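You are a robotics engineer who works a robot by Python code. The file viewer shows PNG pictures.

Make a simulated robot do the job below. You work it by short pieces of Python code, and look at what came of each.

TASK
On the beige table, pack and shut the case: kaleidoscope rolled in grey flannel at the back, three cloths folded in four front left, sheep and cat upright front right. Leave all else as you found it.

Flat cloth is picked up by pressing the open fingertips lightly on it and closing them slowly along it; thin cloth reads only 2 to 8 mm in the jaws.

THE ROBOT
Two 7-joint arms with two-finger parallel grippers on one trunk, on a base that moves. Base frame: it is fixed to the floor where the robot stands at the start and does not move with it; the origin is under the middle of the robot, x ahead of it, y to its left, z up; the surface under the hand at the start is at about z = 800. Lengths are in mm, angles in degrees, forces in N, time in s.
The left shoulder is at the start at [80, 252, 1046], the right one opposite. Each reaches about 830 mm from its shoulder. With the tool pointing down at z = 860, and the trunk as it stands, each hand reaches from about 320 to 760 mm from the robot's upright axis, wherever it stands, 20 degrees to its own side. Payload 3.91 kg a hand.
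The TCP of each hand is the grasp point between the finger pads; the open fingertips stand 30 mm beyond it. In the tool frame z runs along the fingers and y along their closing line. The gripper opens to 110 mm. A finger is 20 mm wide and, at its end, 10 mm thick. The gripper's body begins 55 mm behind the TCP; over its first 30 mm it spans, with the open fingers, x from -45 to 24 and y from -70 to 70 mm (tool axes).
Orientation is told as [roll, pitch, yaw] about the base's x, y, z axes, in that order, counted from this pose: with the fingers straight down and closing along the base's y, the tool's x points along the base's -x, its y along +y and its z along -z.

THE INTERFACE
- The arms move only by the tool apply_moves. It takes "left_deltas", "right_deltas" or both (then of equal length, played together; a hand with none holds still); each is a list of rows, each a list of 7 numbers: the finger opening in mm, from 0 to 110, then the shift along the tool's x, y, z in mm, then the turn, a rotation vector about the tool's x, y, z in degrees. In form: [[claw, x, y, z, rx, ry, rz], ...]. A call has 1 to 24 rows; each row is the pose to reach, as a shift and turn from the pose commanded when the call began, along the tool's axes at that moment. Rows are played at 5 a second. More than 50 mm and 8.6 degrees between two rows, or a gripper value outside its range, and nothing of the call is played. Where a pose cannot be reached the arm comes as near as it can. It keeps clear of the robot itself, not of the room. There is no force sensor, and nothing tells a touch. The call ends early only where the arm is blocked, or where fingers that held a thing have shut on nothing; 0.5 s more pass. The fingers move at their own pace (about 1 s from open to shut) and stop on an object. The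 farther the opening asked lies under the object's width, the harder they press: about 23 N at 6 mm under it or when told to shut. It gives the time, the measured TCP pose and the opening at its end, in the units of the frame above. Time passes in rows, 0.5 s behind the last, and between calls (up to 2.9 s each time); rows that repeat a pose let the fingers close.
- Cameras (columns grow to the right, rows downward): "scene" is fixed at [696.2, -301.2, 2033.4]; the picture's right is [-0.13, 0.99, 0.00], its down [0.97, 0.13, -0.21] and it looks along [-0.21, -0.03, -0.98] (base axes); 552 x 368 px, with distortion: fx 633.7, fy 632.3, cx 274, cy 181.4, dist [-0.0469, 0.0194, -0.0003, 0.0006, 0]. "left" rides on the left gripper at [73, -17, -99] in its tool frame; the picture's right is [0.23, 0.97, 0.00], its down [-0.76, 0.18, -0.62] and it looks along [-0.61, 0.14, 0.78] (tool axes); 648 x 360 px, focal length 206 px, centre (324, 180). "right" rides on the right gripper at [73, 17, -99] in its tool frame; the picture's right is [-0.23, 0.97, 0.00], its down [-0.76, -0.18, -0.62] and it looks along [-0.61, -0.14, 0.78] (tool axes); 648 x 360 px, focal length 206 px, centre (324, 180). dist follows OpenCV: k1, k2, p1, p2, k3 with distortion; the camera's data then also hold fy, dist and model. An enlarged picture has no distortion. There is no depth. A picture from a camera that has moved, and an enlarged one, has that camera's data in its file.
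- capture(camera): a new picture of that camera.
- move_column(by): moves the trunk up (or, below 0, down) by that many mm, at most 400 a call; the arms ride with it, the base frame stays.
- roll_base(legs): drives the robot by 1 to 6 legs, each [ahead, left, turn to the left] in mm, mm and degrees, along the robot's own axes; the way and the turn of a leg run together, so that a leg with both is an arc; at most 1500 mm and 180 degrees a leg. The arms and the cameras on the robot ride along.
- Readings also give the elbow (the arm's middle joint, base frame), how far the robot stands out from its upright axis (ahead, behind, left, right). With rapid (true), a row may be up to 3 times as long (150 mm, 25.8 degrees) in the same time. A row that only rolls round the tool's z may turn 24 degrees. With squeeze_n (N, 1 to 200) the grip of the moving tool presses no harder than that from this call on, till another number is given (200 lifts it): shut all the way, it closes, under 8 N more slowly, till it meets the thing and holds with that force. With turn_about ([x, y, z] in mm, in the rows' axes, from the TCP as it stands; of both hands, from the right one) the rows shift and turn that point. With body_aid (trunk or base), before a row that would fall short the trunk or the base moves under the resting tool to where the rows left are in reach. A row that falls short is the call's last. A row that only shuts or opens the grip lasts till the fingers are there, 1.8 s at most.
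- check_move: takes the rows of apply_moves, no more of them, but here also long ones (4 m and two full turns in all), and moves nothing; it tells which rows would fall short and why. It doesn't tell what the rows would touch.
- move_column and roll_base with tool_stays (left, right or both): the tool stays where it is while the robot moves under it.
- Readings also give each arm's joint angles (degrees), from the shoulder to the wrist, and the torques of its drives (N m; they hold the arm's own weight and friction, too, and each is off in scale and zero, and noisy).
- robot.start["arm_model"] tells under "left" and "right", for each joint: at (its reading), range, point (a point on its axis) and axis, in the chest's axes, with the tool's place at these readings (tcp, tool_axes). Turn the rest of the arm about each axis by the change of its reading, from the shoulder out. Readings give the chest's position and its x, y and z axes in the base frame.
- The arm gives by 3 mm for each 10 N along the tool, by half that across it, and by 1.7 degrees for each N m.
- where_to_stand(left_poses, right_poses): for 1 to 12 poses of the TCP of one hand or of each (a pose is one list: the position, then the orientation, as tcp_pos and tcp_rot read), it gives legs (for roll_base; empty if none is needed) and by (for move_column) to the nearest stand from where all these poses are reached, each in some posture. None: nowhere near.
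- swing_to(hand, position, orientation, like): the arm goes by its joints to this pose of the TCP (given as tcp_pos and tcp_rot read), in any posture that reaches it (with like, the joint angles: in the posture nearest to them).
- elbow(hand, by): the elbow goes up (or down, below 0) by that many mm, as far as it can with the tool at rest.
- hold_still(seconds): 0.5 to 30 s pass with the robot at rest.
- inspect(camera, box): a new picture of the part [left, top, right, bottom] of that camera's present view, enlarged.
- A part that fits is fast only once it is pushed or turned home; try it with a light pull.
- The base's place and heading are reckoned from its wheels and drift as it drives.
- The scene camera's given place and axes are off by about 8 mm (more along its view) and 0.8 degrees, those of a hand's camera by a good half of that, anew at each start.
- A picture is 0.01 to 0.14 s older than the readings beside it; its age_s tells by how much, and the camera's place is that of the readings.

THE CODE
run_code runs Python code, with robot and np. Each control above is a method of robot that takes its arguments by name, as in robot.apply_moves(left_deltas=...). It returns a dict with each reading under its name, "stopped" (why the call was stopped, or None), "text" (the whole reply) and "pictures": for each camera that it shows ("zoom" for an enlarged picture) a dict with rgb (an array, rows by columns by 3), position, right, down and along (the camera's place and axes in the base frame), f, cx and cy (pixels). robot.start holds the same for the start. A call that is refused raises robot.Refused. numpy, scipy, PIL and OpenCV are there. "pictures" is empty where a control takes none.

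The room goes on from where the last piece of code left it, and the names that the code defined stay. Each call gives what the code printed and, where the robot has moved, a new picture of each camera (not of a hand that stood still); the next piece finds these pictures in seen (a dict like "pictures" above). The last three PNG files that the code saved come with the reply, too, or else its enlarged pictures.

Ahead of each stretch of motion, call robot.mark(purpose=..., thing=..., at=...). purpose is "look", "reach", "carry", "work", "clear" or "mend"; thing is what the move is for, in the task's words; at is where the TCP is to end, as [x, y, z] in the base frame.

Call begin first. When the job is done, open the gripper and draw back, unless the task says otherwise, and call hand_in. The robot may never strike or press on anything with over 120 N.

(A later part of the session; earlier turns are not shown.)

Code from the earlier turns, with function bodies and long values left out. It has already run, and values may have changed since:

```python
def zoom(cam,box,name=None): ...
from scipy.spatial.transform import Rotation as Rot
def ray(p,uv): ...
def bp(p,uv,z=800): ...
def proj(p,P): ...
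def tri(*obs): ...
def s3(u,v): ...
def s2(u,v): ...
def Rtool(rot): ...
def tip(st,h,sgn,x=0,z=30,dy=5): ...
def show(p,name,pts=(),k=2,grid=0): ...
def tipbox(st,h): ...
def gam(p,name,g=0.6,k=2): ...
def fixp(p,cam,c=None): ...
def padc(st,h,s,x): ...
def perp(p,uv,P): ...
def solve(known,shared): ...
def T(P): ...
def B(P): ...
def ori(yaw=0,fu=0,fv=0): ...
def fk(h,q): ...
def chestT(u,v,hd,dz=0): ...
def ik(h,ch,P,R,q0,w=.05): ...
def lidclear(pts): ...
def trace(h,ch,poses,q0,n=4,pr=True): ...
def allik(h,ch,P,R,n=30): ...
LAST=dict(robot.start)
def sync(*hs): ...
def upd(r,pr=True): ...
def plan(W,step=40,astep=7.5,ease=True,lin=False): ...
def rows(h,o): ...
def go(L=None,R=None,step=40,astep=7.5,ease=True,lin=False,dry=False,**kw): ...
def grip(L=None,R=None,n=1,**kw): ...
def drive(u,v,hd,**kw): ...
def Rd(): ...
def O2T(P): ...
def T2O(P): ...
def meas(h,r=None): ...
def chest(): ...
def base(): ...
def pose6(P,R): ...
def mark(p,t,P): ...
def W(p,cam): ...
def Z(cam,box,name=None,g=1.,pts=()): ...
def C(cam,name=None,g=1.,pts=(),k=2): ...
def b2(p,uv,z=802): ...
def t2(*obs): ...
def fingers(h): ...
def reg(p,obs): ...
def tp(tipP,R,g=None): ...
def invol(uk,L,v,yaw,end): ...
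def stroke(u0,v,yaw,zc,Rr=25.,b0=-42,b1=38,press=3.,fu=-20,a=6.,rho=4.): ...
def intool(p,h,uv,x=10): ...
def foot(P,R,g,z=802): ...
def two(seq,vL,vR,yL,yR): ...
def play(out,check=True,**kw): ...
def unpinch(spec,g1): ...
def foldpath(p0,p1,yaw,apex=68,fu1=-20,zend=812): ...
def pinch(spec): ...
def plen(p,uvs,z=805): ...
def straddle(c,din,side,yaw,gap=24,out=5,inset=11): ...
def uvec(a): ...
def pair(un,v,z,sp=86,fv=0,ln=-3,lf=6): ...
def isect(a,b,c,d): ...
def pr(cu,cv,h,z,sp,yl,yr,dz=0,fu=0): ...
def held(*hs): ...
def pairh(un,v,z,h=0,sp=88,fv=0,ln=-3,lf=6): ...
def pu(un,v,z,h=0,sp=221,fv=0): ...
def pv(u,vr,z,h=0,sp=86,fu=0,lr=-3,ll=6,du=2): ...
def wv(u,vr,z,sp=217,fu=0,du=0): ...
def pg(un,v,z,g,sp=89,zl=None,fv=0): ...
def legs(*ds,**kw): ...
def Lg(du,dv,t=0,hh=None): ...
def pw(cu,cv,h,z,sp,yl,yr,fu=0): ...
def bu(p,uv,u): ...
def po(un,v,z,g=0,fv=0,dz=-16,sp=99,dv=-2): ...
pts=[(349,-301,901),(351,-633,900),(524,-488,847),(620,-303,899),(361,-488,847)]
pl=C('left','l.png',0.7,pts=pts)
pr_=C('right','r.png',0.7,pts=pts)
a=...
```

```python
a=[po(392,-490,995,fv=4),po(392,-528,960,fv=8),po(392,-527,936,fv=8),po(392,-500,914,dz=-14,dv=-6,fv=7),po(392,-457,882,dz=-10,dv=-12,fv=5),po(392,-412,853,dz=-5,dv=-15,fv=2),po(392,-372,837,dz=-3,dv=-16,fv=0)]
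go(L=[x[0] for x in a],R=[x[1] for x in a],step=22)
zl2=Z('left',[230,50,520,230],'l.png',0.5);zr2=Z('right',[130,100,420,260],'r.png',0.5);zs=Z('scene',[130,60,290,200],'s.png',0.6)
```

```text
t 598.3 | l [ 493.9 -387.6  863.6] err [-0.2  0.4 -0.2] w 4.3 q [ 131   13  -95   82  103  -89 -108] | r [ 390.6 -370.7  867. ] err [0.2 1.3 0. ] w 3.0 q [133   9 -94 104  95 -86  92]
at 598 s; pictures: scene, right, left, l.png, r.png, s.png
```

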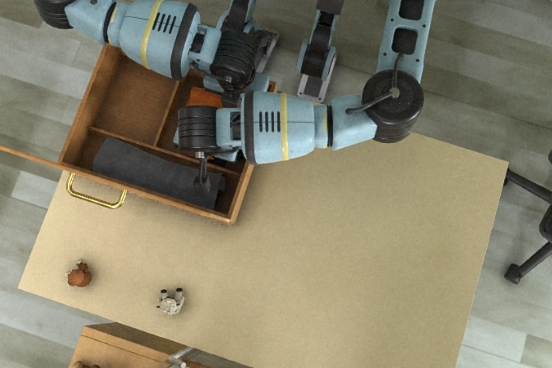

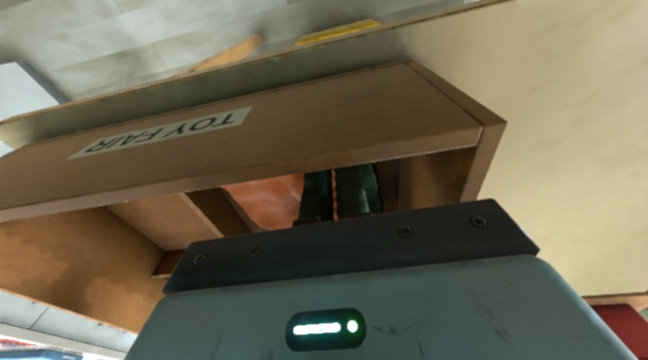

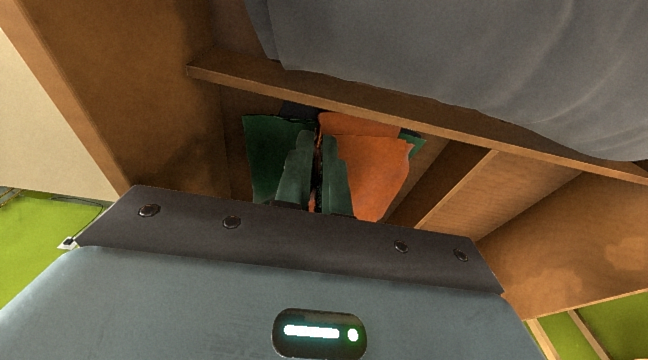

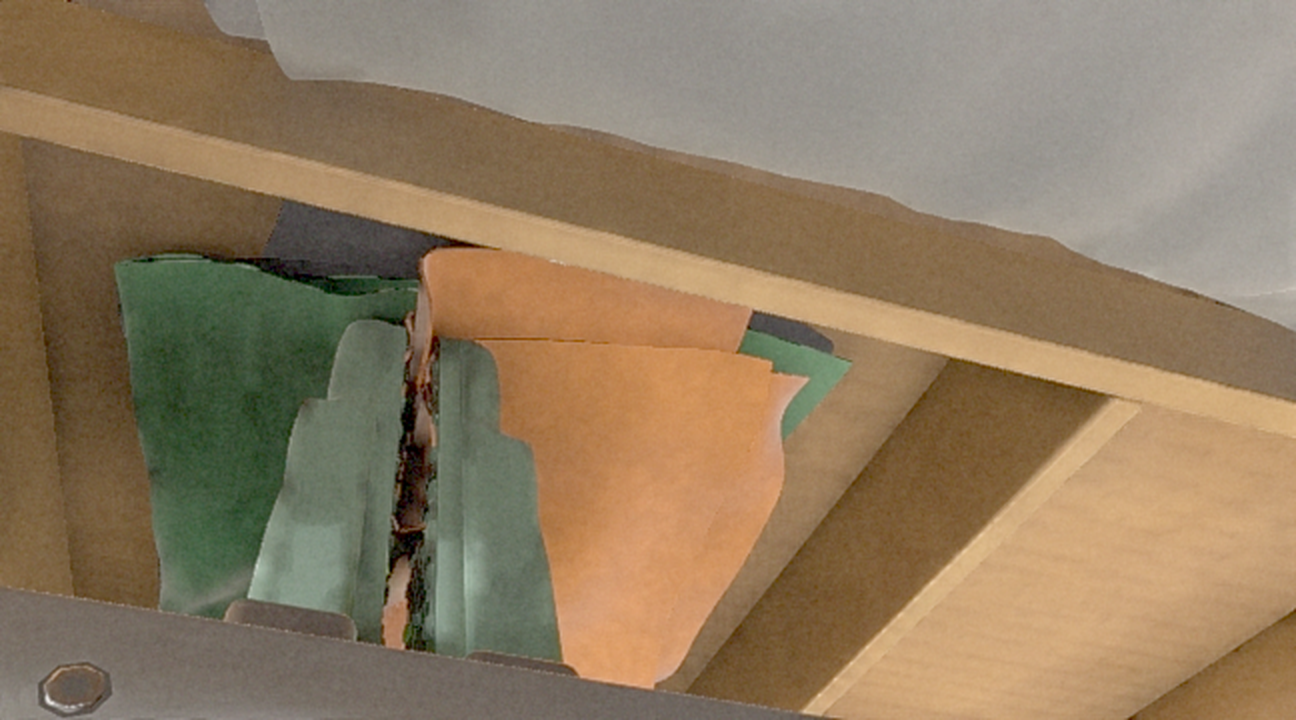

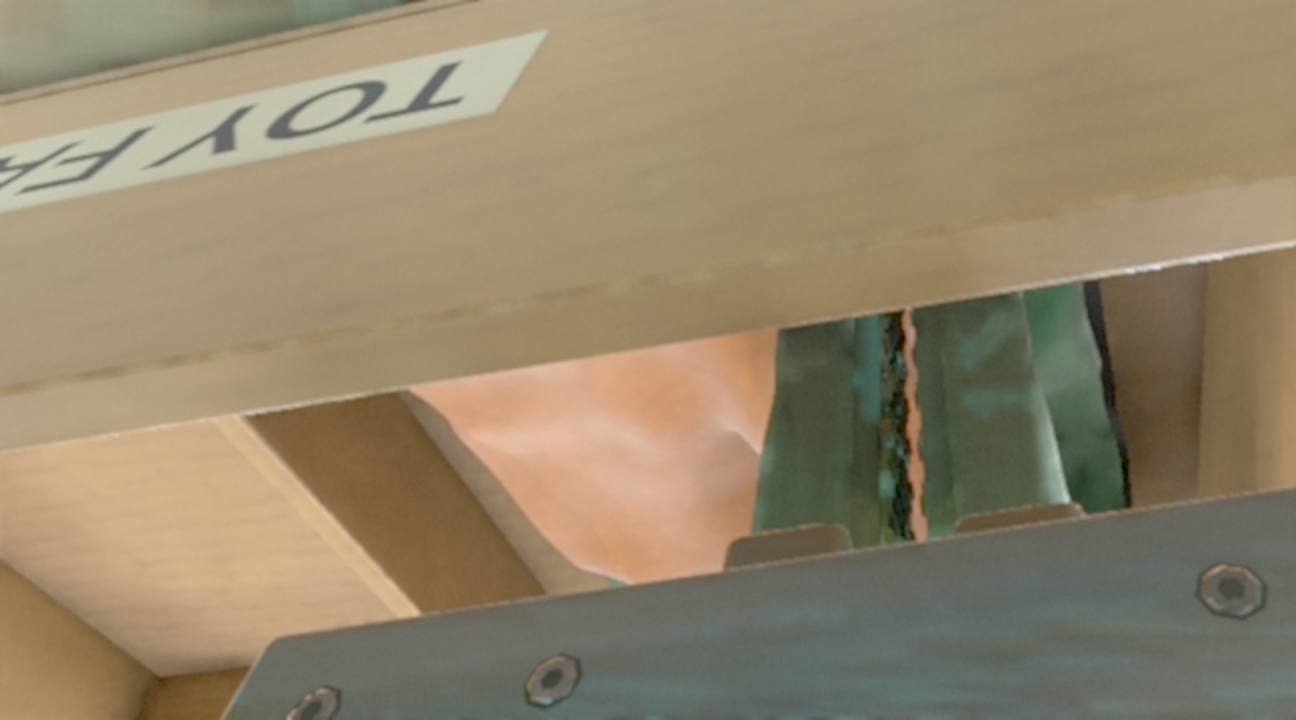

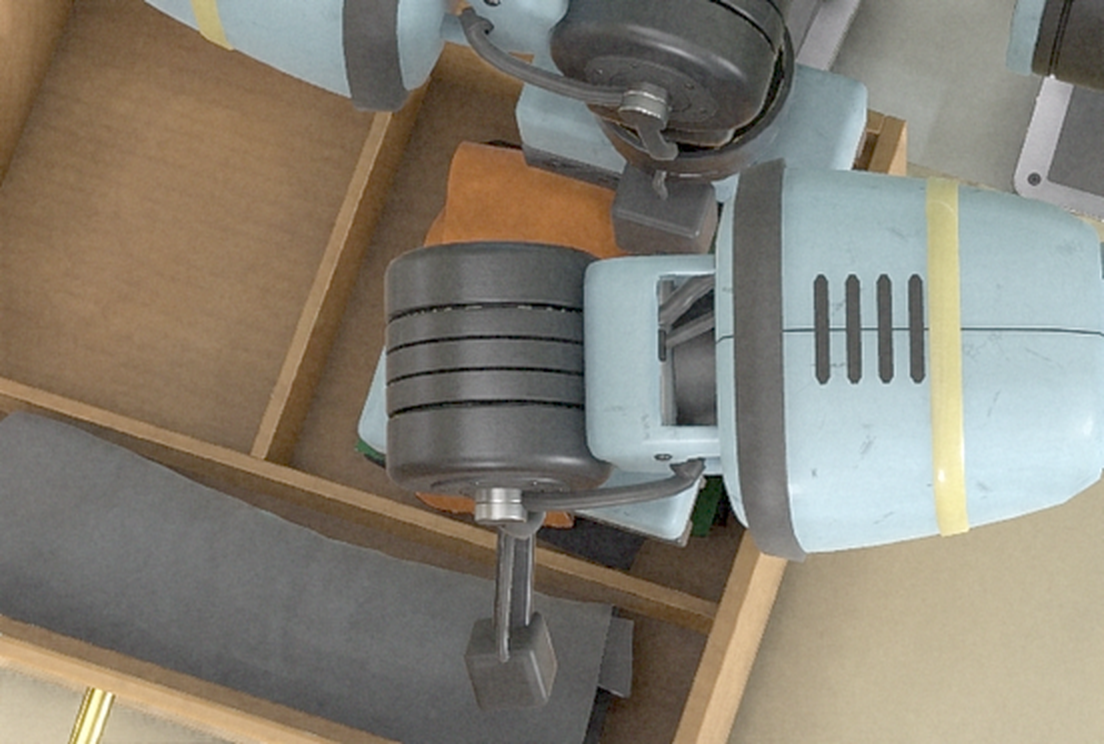

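```python
mark('clear','orange cloth',[395,-355,965])
unpinch({'left':[0,12,0],'right':[0,10,0]},24)
a=[po(392,-354,843,24,dz=-3,dv=-4),po(392,-353,866,24,dz=-3,dv=0),po(396,-353,940,26,dz=0,dv=0)]
go(L=[x[0] for x in a],R=[x[1] for x in a],step=24)
zl2=Z('left',[220,30,460,200],'l.png',0.5);zr2=Z('right',[180,40,420,200],'r.png',0.5);zs=Z('scene',[130,60,290,200],'s.png',0.6)
```

```text
t 599.3 | l [ 494.7 -375.4  864.3] err [0.6 0.6 0.5] w 24.3 q [ 131   15  -95   84  103  -89 -109] | r [ 390.8 -360.8  867. ] err [0.4 1.2 0. ] w 24.0 q [133   7 -93 103  95 -86  92]
t 600.9 | l [ 498.1 -352.4  970.2] err [-0.1  0.6  0.4] w 24.3 q [ 141   17  -90   81  110  -99 -111] | r [ 394.6 -351.9  971. ] err [0.2 1.1 1. ] w 27.0 q [142   6 -85  96 105 -95  88]
at 601 s; pictures: scene, right, left, l.png, r.png, s.png
```

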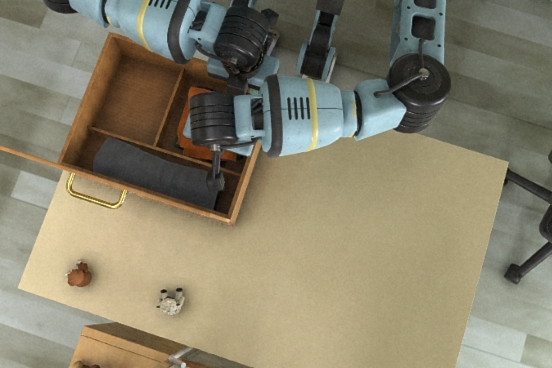

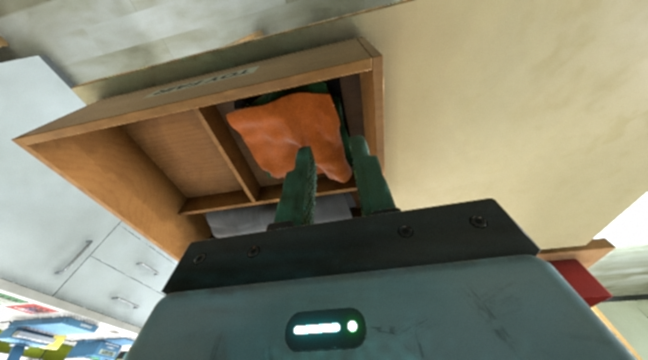

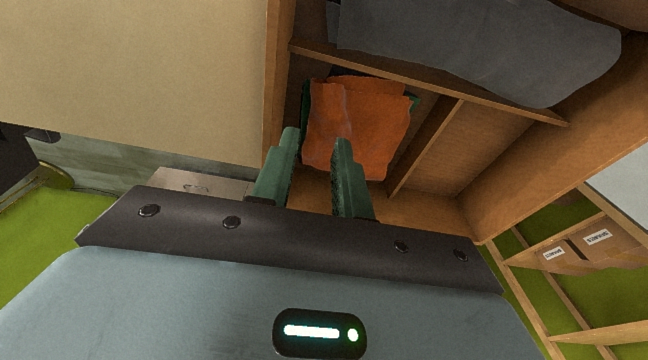

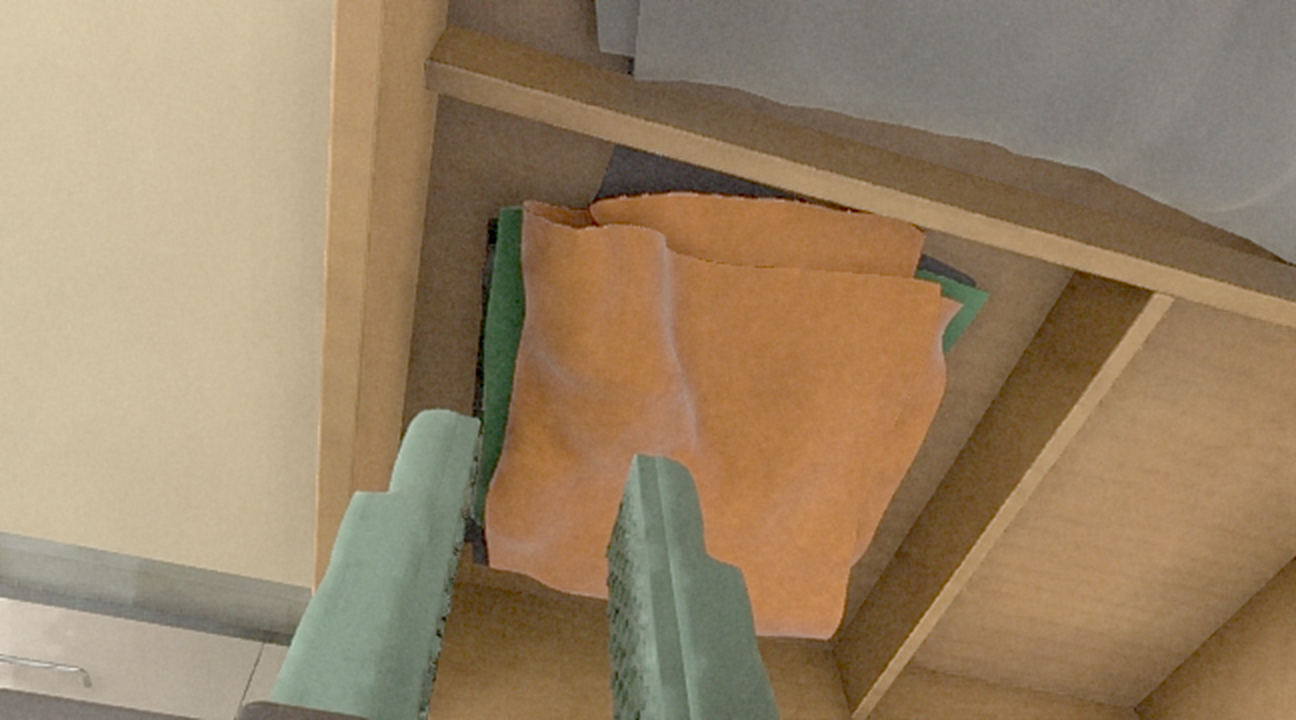

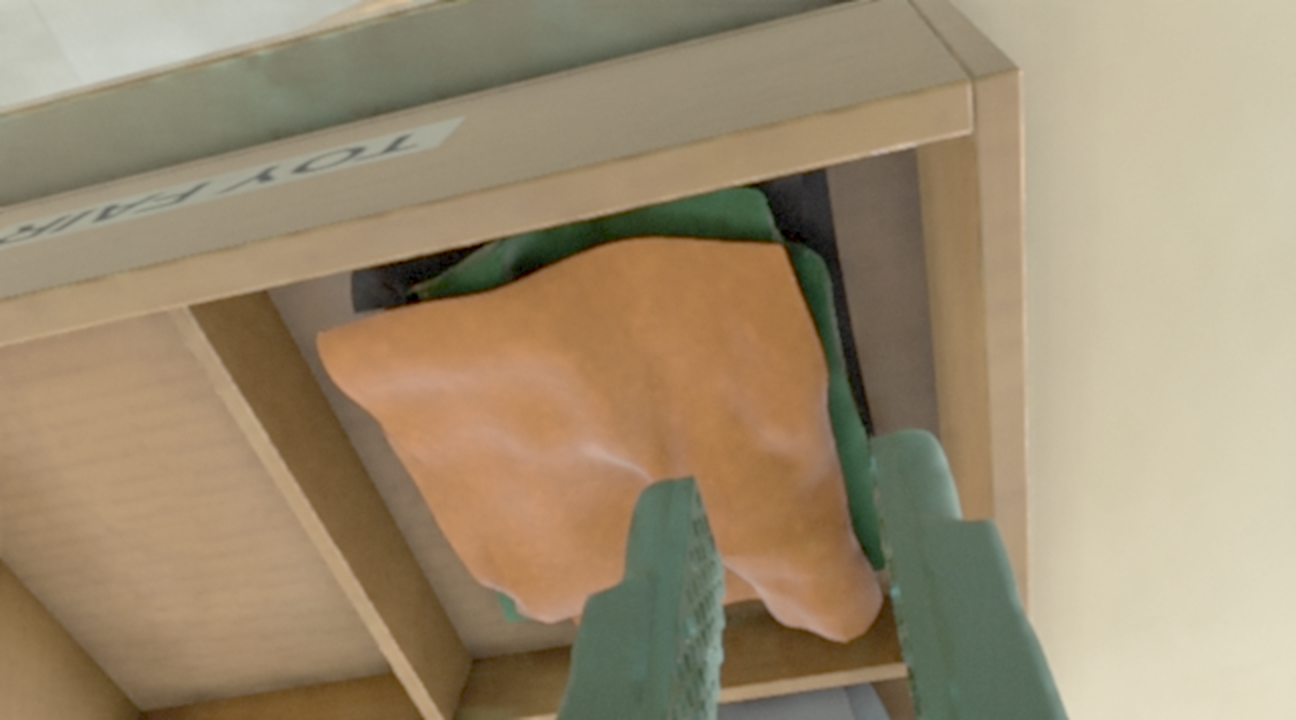

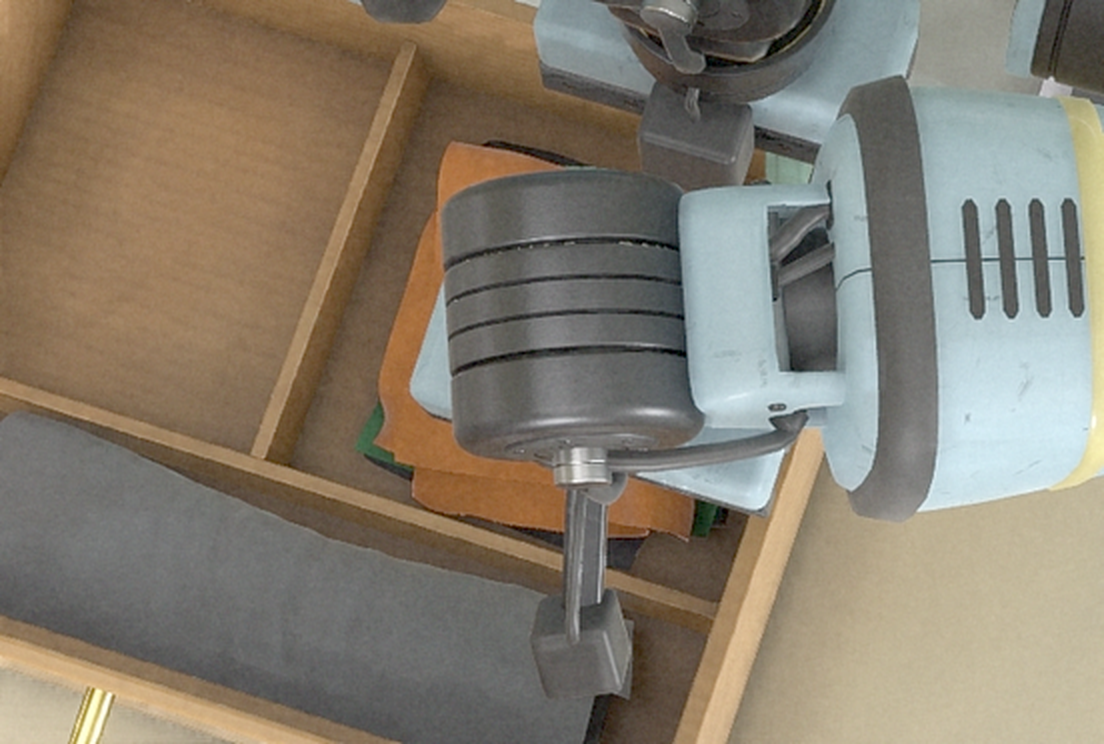

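```python
print(LAST['stands out'],LAST['trunk travel left (down, up)'],base())
zsh=Z('scene',[145,275,200,325],'s1.png',0.8); zc=Z('scene',[52,250,107,300],'s2.png',0.7); ps=C('scene','s.png',0.8)
```

```text
[640.0, 320.0, 390.0, 320.0] [-285.0, 229.0] [ -39.8 -382.2   -3.5]
at 601 s; pictures: s1.png, s2.png, s.png
```

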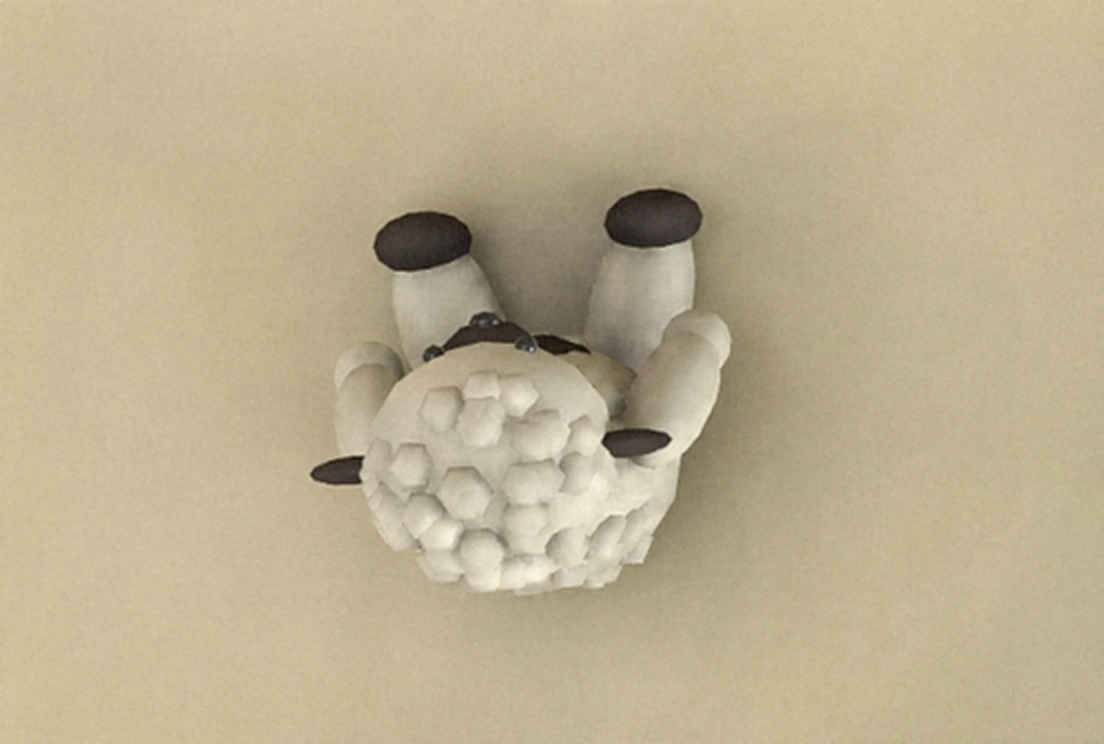

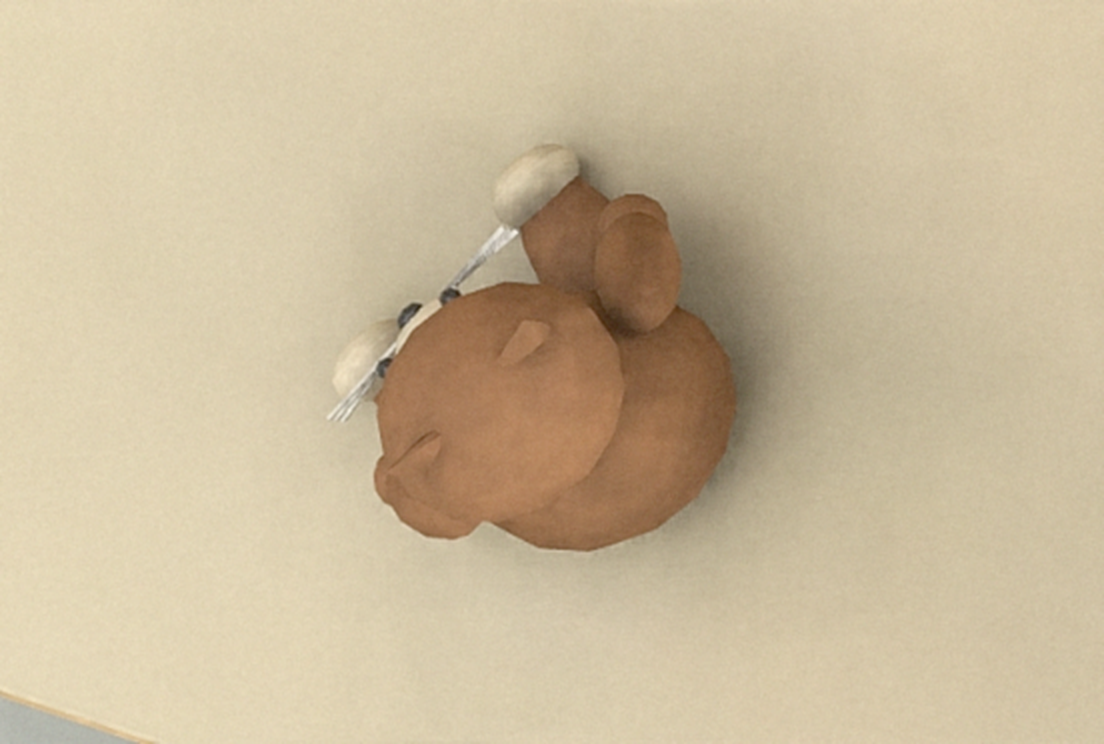

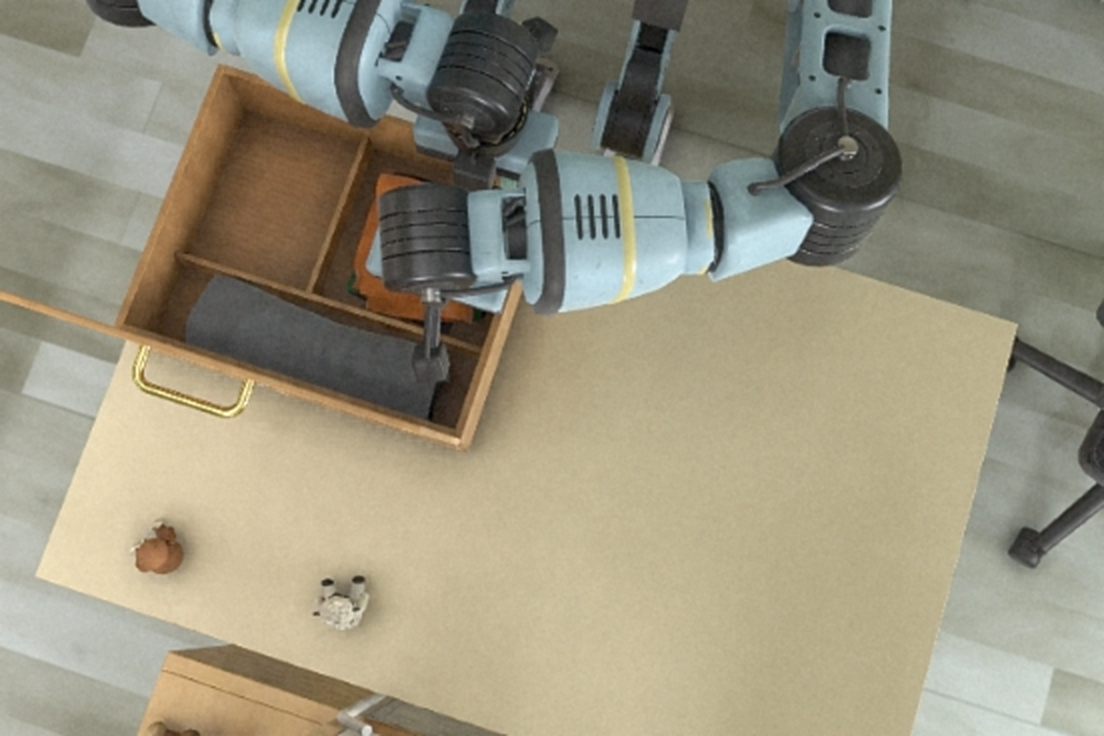

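```python
pl=C('left','l.png',0.6);pr_=C('right','r.png',0.7); Z('left',[0,100,324,300],'l2.png',0.6)
```

```text
at 601 s; pictures: l.png, r.png, l2.png
```

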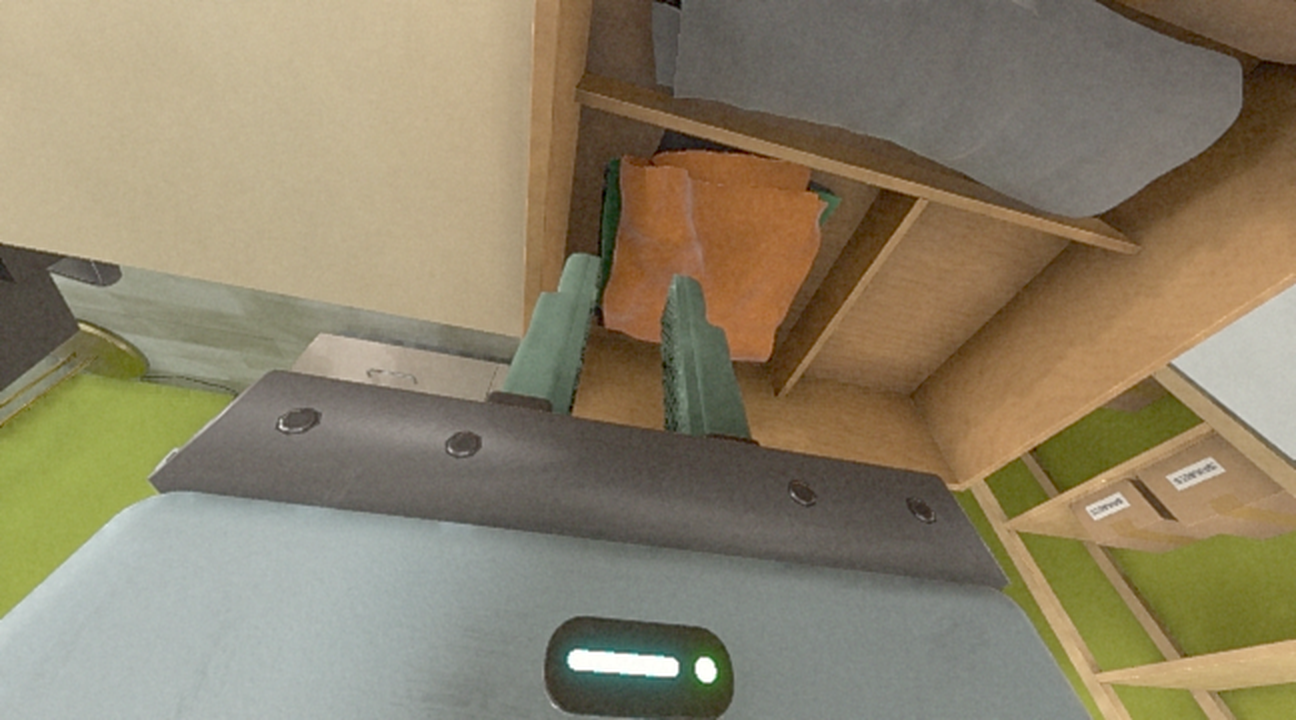

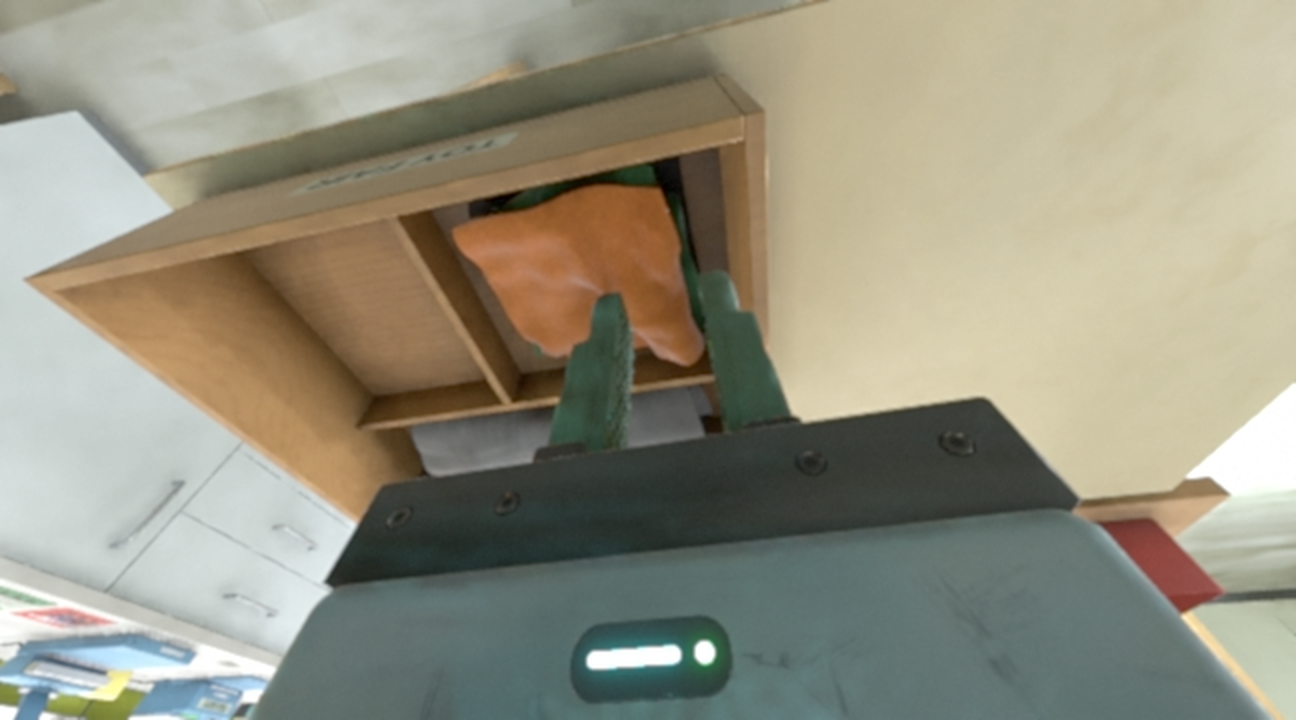

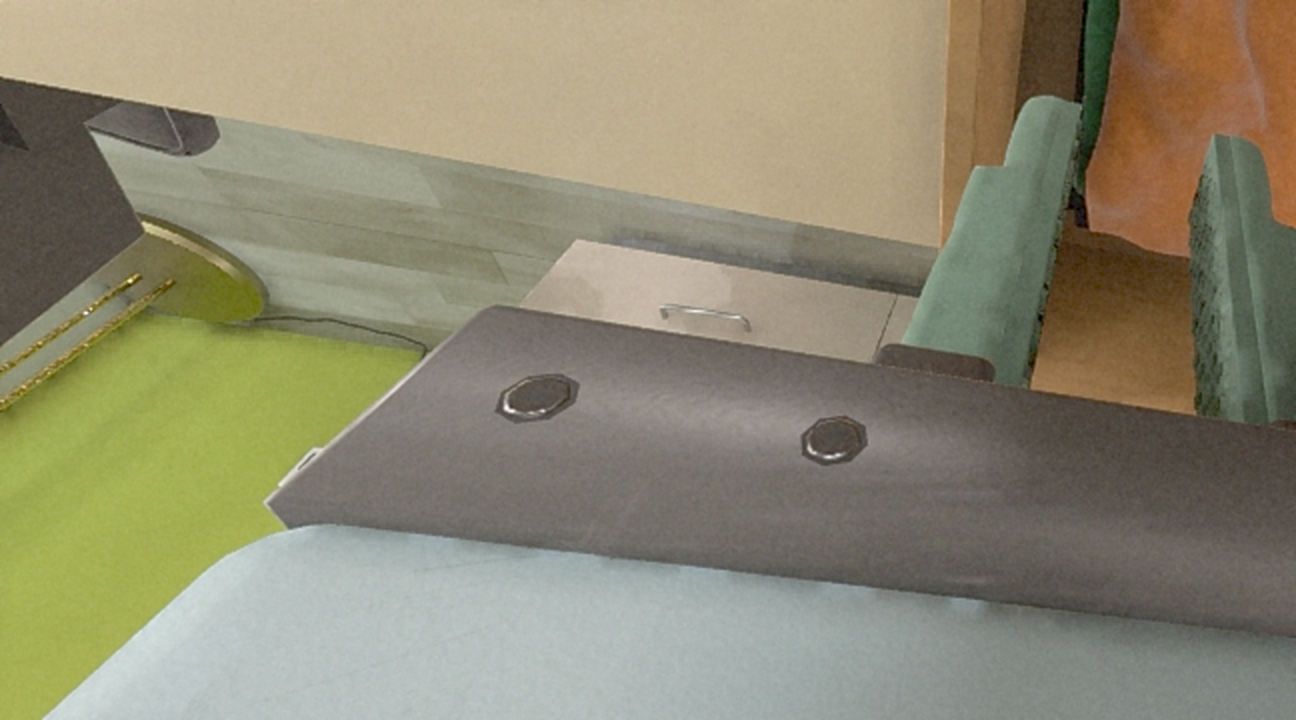

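```python
b=base(); Rb=Rot.from_euler('z',-b[2],degrees=True)
for p,z in [((660,165),10),((540,110),10),((630,155),100),((650,30),400)]:
    w=b2(ps,p,z); print(p,np.round(w),np.round(Rb.apply(w-[b[0],b[1],0])))
print('scene cam',ps['position'])
print('sheep')
for n,p,z in [('footL',(652,218),812),('footR',(422,240),812),('earL',(636,443),865),('earR',(338,470),865),('head c',(485,465),866),('handL',(700,338),835),('handR',(368,365),835),('nose',(485,320),862),('back',(590,585),822),('side',(678,490),822)]: print(n,b2(zsh,p,z))
print('cat')
for n,p,z in [('foot1',(537,185),812),('foot2',(370,355),812),('ear1',(525,340),880),('ear2',(418,455),880),('head c',(500,403),866),('body c',(600,425),822),('arm1',(638,265),838),('arm2',(430,495),838),('nose',(408,316),862)]: print(n,b2(zc,p,z))
print(np.linalg.norm(b2(zsh,(362,470),866)-b2(zsh,(608,445),866)),np.linalg.norm(b2(zc,(400,490),866)-b2(zc,(595,310),866)),np.linalg.norm(b2(zc,(500,522),822)-b2(zc,(705,318),822)))
```

```text
(660, 165) [ -14. -229.   10.] [ 16. 155.  10.]
(540, 110) [ -45. -451.   10.] [ -1. -69.  10.]
(630, 155) [  18. -277.  100.] [ 52. 109. 100.]
(650, 30) [ -54. -289.  400.] [-20.  92. 400.]
scene cam [ 742.3 -172.3 2035.5]
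sheep
footL [ 773.  -356.4  812. ]
footR [ 784.9 -383.7  812. ]
earL [ 798. -341.  865.]
earR [ 812.5 -374.8  865. ]
head c [ 806.3 -357.6  866. ]
handL [ 784.7 -342.1  835. ]
handR [ 800.9 -380.9  835. ]
nose [ 789.9 -364.3  862. ]
back [ 818.6 -346.8  822. ]
side [ 803.9 -340.1  822. ]
cat
foot1 [ 785.3 -559.3  812. ]
foot2 [ 812.7 -572.   812. ]
ear1 [ 801.1 -532.2  880. ]
ear2 [ 818.3 -539.6  880. ]
head c [ 810.1 -536.7  866. ]
body c [ 811.2 -537.1  822. ]
arm1 [ 789.9 -535.1  838. ]
arm2 [ 825.3 -549.6  838. ]
nose [ 803.8 -552.9  862. ]
30.334480444167742 31.982222189222668 36.16375863649157
at 601 s; pictures: none, as the robot has not moved
```

```python
def rl(phi,lam,psi=None): return ori(phi if psi is None else psi,lam*np.cos(np.radians(phi)),lam*np.sin(np.radians(phi)))
def hp(H,R,g=None,beyond=11): return (np.array(H,float)-(30-beyond)*R[:,2],R,g)
Hs=np.array([806,-358,866.]);Hc=np.array([810,-537,866.])
qL=np.array(LAST['left_joint angles'])
print(robot.start['arm_model']['left'] if False else [j.get('range') for j in robot.start['arm_model']['left']['joints']] if 'joints' in robot.start['arm_model']['left'] else robot.start['arm_model']['left'].keys())
for st in [(100,-215,-45),(120,-200,-40),(120,-170,-45)]:
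    print(st); ch=chestT(*st)
    seq=[hp([560,-200,960],rl(68,10,-60)),hp([740,-200,930],rl(68,25,40)),hp(Hs,rl(68,25)),hp(Hs+[0,60,70],rl(68,40)),hp(Hc,rl(68,45)),hp([800,-300,950],rl(68,45)),hp([650,-180,990],rl(90,45)),hp([480,-330,990],rl(100,45)),hp([470,-560,875],rl(100,45))]
    trace('left',ch,[s[:2] for s in seq],qL,n=6)
```

```text
dict_keys(['at', 'range', 'point', 'axis', 'slides', 'tcp', 'tool_axes'])
(100, -215, -45)
left [ 561. -197.  979.] err 0.0 [160.  90. -98. 140. 115. -98.  39.] elb [ 590.  123. 1060.] lid 147
left [ 743. -193.  947.] err 0.0 [ 151.   90. -105.  104.  113.  -87.  100.] elb [ 592.  122. 1052.] lid 192
left [ 809. -351.  883.] err 0.0 [ 138.   61. -111.   78.  119.  -69.  123.] elb [ 661.  -25. 1083.] lid 173
left [ 811. -287.  951.] err 0.0 [ 141.   74. -105.   80.  130.  -75.  115.] elb [ 639.   45. 1076.] lid 213
left [ 815. -525.  879.] err 0.0 [ 124.   37. -101.   46.  140.  -63.  109.] elb [ 661. -171. 1046.] lid 108
left [ 805. -288.  963.] err 0.0 [ 139.   76. -101.   81.  134.  -74.  114.] elb [ 636.   52. 1071.] lid 213
left [ 650. -167. 1003.] err 0.0 [147. 113. -87. 129. 119. -74. 154.] elb [ 494.  199. 1006.] lid 224
left [ 478. -317. 1003.] err 77.2 [ 41. 145.   8. 142. 152. -20. 170.] elb [ 464.   44. 1322.] lid 140
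left [ 468. -547.  888.] err 118.6 [-21. 145.  32. 130. 162.  23. 139.] elb [ 634. -139. 1191.] lid 69
(120, -200, -40)
left [ 561. -197.  979.] err 0.0 [ 161.   78. -102.  139.  115.  -90.   43.] elb [ 613.  133. 1101.] lid 147
left [ 743. -193.  947.] err 0.0 [ 154.   81. -111.  105.  116.  -80.  103.] elb [ 611.  141. 1078.] lid 192
left [ 809. -351.  883.] err 0.0 [ 139.   51. -114.   76.  123.  -66.  125.] elb [ 673.  -19. 1097.] lid 175
left [ 811. -287.  951.] err 0.0 [ 142.   65. -108.   81.  133.  -70.  116.] elb [ 654.   60. 1090.] lid 213
left [ 815. -525.  879.] err 0.0 [ 124.   25. -102.   39.  142.  -64.  108.] elb [ 659. -173. 1044.] lid 105
left [ 805. -288.  963.] err 0.0 [ 140.   67. -104.   82.  136.  -69.  115.] elb [ 652.   68. 1084.] lid 213
left [ 650. -167. 1003.] err 0.0 [152. 104. -95. 131. 116. -69. 160.] elb [ 523.  223. 1019.] lid 224
left [ 478. -317. 1003.] err 71.3 [ 32. 145.  17. 142. 153. -16. 170.] elb [ 488.   62. 1323.] lid 142
left [ 468. -547.  888.] err 147.8 [-31. 145.  42. 127. 162.  23. 132.] elb [ 660.  -95. 1151.] lid 66
(120, -170, -45)
left [ 561. -197.  979.] err 0.0 [ 161.   80. -102.  140.  115.  -91.   47.] elb [ 636.  128. 1095.] lid 147
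left [ 743. -193.  947.] err 0.0 [ 154.   85. -110.  107.  113.  -82.  107.] elb [ 626.  148. 1065.] lid 192
left [ 809. -351.  883.] err 0.0 [ 139.   55. -114.   78.  121.  -65.  128.] elb [ 685.  -11. 1093.] lid 179
left [ 811. -287.  951.] err 0.0 [ 143.   70. -108.   83.  131.  -69.  120.] elb [ 667.   70. 1085.] lid 213
left [ 815. -525.  879.] err 0.0 [ 124.   30. -102.   42.  141.  -62.  111.] elb [ 670. -163. 1045.] lid 117
left [ 805. -288.  963.] err 0.0 [ 141.   72. -104.   84.  134.  -68.  119.] elb [ 664.   78. 1078.] lid 213
left [ 650. -167. 1003.] err 0.0 [151. 108. -92. 134. 114. -70. 164.] elb [ 542.  228. 1012.] lid 224
left [ 478. -317. 1003.] err 76.7 [ 34. 145.  13. 142. 154. -15. 170.] elb [ 504.   65. 1323.] lid 138
left [ 468. -547.  888.] err 145.5 [-29. 145.  40. 125. 162.  23. 136.] elb [ 665. -109. 1159.] lid 58
at 601 s; pictures: none, as the robot has not moved
```

```python
print(robot.start['arm_model']['left']['range'])
mark('reach','sheep',[405,45,990])
go(L=[tp([490,-230,960],ori(-150,4),32),tp([450,-80,962],ori(-115,2),44),tp([405,45,960],ori(-90),54)],
   R=[tp([370,-470,955],ori(25,0),26),tp([330,-600,958],ori(55,0),26),tp([285,-720,955],ori(80,0),26)],step=42,astep=8)
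pl=C('left','l.png',0.7);pr_=C('right','r.png',0.7);print(LAST['stands out'],base())
```

```text
[[-66.0, 170.0], [-23.0, 147.0], [-147.0, 147.0], [2.0, 144.0], [-164.0, 164.0], [-115.0, 115.0], [-172.0, 172.0]]
t 604.0 | l [405.5  45.7 989.4] err [ 0.5  0.7 -0.6] w 54.3 q [ 154   80  -95  109  103 -110  -55] | r [ 284.7 -719.1  985. ] err [-0.3  0.9  0. ] w 27.0 q [ 135   74  -68  134  115 -110  -18]
[480.0, 320.0, 640.0, 640.0] [ -39.8 -382.2   -3.5]
at 604 s; pictures: scene, right, left, l.png, r.png
```

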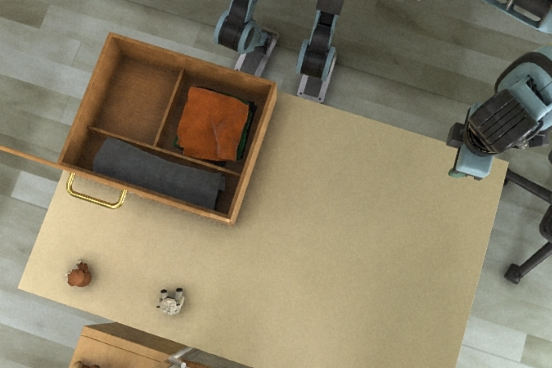

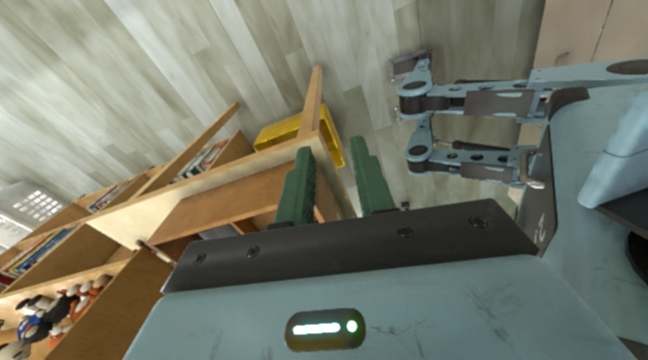

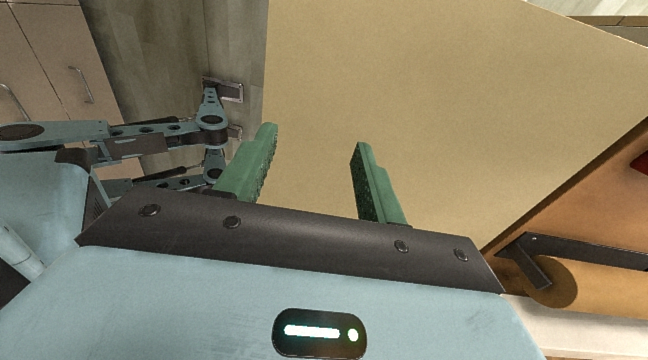

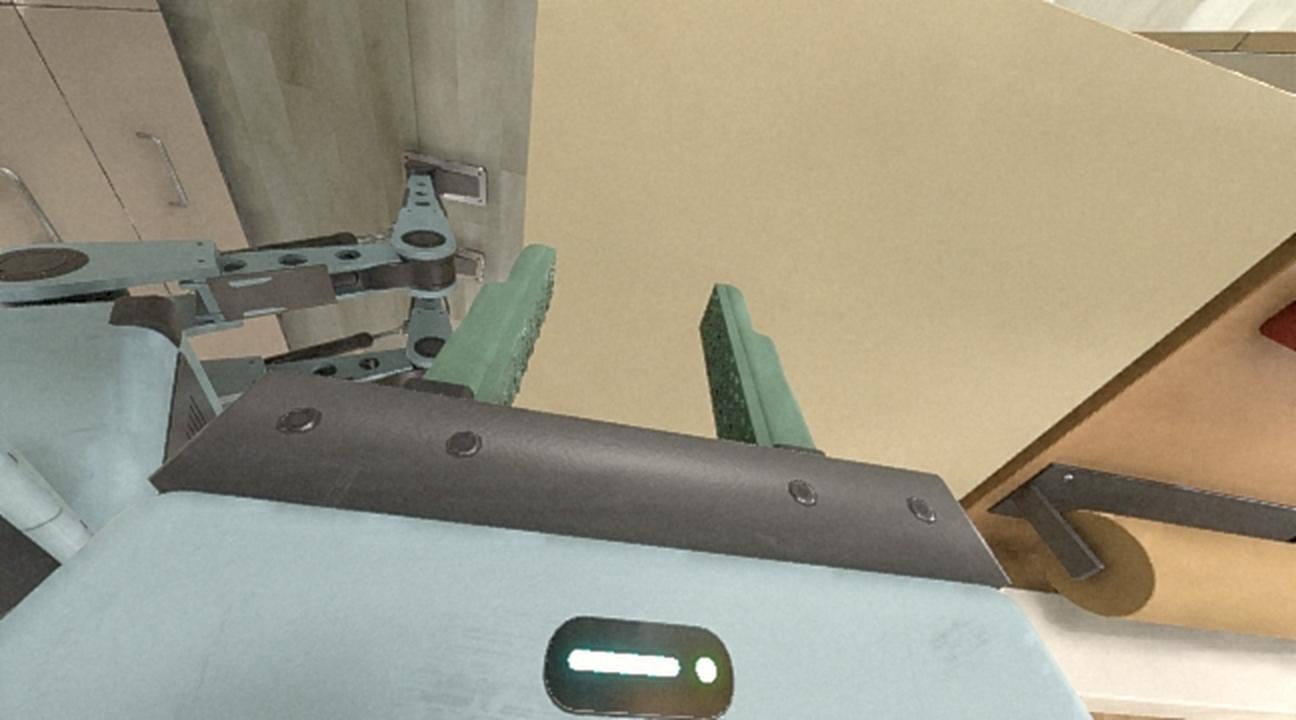

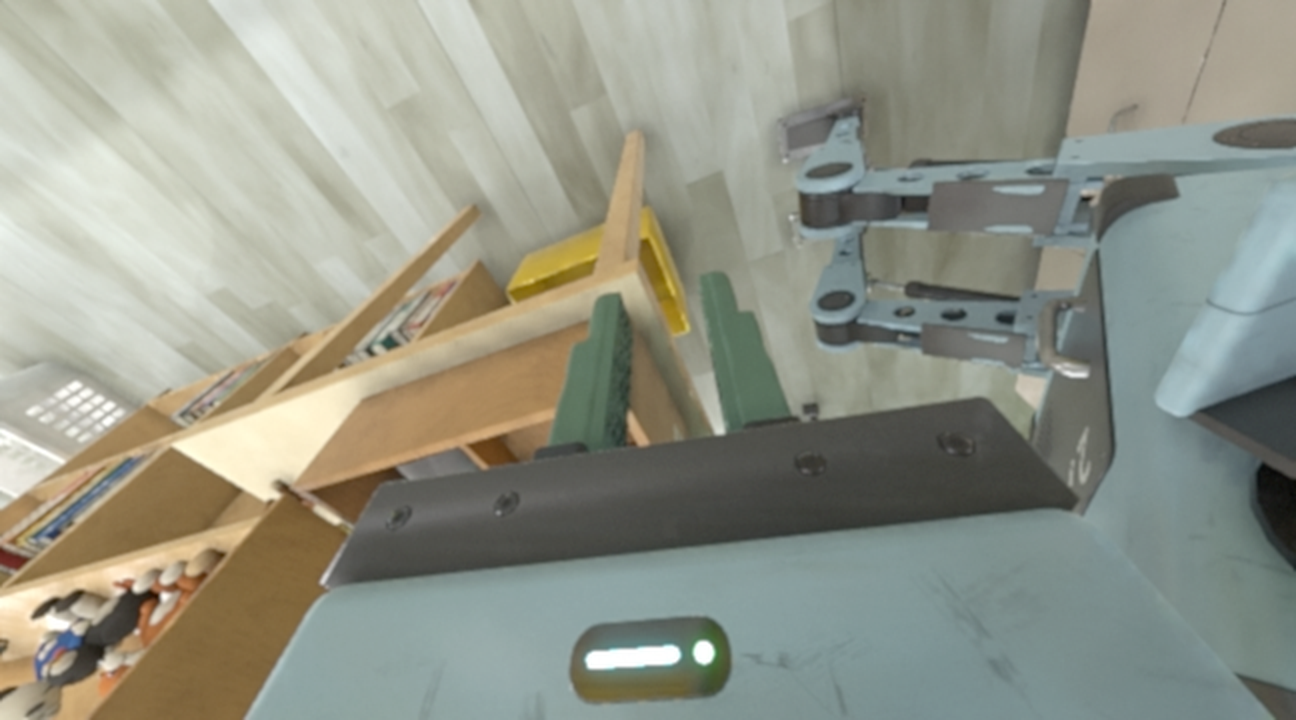

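```python
b=base(); Rb=Rot.from_euler('z',-b[2],degrees=True)
def rel(w): return np.round(Rb.apply(np.array(w)-[b[0],b[1],0]))
def ray(p,uv): 
    a=b2(p,uv,0); o=np.array(p['position']); return Rb.apply(o-[b[0],b[1],0]),Rb.apply((a-o)/np.linalg.norm(a-o))
def symtri(uvL,uvR):
    o1,d1=ray(pl,uvL); o2,d2=ray(pr_,uvR); M=np.array([1,-1,1]); o2=o2*M; d2=d2*M
    t=np.linalg.lstsq(np.c_[d1,-d2],o2-o1,rcond=None)[0]; return np.round((o1+d1*t[0]+o2+d2*t[1])/2),round(np.linalg.norm(o1+d1*t[0]-o2-d2*t[1]),1)
print('knee',t2((pl,(430,275)),(pr_,(836,333)))[0], rel(t2((pl,(430,275)),(pr_,(836,333)))[0]))
print('knee cap',symtri((424,239),(827,170)))
print('torso corner',symtri((179,345),(1099,246)),'hip',symtri((40,265),(1262,133)), 'toe',symtri((486,168),(780,120)))
for uv in [(165,455),(200,390),(222,410)]:
    o,d=ray(pl,uv); print(uv,[np.round(o+d*(y-o[1])/d[1]) for y in (120,60,0)])
for uv in [(1112,460),(1085,515),(1055,310),(1088,372)]:
    o,d=ray(pr_,uv); print(uv,[np.round(o+d*(y-o[1])/d[1]) for y in (-120,-60,0)])
for uv in [(690,333),(650,208),(508,290)]: print('bin',[np.round(b2(pr_,uv,z)) for z in (0,250,350)])
print('leg',b2(pr_,(634,132),0),b2(pr_,(476,207),0))
```

```text
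Traceback (most recent call last):
  File "code3", line 14, in bp
    o,d=ray(p,uv); return o+d*(z-o[2])/d[2]
        ~~~^^^^^^
  File "code250", line 4, in ray
    a=b2(p,uv,0); o=np.array(p['position']); return Rb.apply(o-[b[0],b[1],0]),Rb.apply((a-o)/np.linalg.norm(a-o))
  File "code18", line 30, in b2
    def b2(p,uv,z=802): return bp(p,s2(*uv),z)
                               ~~^^^^^^^^^^^^^
  File "code3", line 14, in bp
    o,d=ray(p,uv); return o+d*(z-o[2])/d[2]
        ~~~^^^^^^
RecursionError: maximum recursion depth exceeded
at 604 s; pictures: none, as the robot has not moved
```

```python
import linecache
L=linecache.getlines('code3'); j=3; k=j+1
while L[k].startswith(' '): k+=1
exec(''.join(L[j:k])); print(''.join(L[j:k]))
def bray(p,uv): 
    a=b2(p,uv,0); o=np.array(p['position']); return Rb.apply(o-[b[0],b[1],0]),Rb.apply((a-o)/np.linalg.norm(a-o))
def symtri(uvL,uvR):
    o1,d1=bray(pl,uvL); o2,d2=bray(pr_,uvR); M=np.array([1,-1,1]); o2=o2*M; d2=d2*M
    t=np.linalg.lstsq(np.c_[d1,-d2],o2-o1,rcond=None)[0]; return np.round((o1+d1*t[0]+o2+d2*t[1])/2),round(np.linalg.norm(o1+d1*t[0]-o2-d2*t[1]),1)
print('knee',rel(t2((pl,(430,275)),(pr_,(836,333)))[0]))
print('knee cap',symtri((424,239),(827,170)))
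print('torso corner',symtri((179,345),(1099,246)),'hip',symtri((40,265),(1262,133)), 'toe',symtri((486,168),(780,120)))
for uv in [(179,345),(165,455),(200,390),(222,410)]:
    o,d=bray(pl,uv); print(uv,[np.round(o+d*(y-o[1])/d[1]) for y in (120,60,0)])
for uv in [(1099,246),(1112,460),(1085,515),(1055,310),(1088,372)]:
    o,d=bray(pr_,uv); print(uv,[np.round(o+d*(y-o[1])/d[1]) for y in (-120,-60,0)])
for uv in [(690,333),(650,208),(508,290)]: print('bin',[np.round(b2(pr_,uv,z)) for z in (0,250,350)])
print('leg',b2(pr_,(634,132),0),b2(pr_,(476,207),0))
```

```text
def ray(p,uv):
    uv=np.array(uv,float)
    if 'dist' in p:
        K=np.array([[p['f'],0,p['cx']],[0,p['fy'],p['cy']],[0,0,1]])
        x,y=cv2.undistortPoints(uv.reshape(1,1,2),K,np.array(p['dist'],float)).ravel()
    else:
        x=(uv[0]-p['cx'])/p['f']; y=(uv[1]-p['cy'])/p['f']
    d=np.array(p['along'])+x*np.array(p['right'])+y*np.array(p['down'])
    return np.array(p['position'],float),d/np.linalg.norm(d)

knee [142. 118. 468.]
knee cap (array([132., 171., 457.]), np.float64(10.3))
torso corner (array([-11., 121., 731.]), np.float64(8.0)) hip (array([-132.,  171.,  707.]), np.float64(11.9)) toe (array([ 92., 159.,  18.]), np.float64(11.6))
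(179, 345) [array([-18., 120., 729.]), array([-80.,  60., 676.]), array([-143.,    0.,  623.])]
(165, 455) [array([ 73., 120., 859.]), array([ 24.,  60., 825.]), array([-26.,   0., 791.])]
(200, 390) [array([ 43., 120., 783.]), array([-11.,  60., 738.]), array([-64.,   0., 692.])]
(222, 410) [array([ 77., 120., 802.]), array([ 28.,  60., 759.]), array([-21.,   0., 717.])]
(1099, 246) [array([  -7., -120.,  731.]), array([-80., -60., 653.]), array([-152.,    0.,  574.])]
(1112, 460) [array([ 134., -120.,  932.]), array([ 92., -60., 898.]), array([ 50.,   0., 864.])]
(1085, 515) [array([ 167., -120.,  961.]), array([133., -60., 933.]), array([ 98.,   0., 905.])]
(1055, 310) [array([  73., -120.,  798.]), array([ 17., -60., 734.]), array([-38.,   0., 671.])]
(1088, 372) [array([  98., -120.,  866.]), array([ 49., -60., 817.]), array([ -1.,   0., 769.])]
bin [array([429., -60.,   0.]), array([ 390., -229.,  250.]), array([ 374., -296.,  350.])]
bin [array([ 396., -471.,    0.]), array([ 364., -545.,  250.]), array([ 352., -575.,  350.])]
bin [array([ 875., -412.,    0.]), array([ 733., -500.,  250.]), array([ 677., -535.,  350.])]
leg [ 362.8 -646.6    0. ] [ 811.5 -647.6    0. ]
at 604 s; pictures: none, as the robot has not moved
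```

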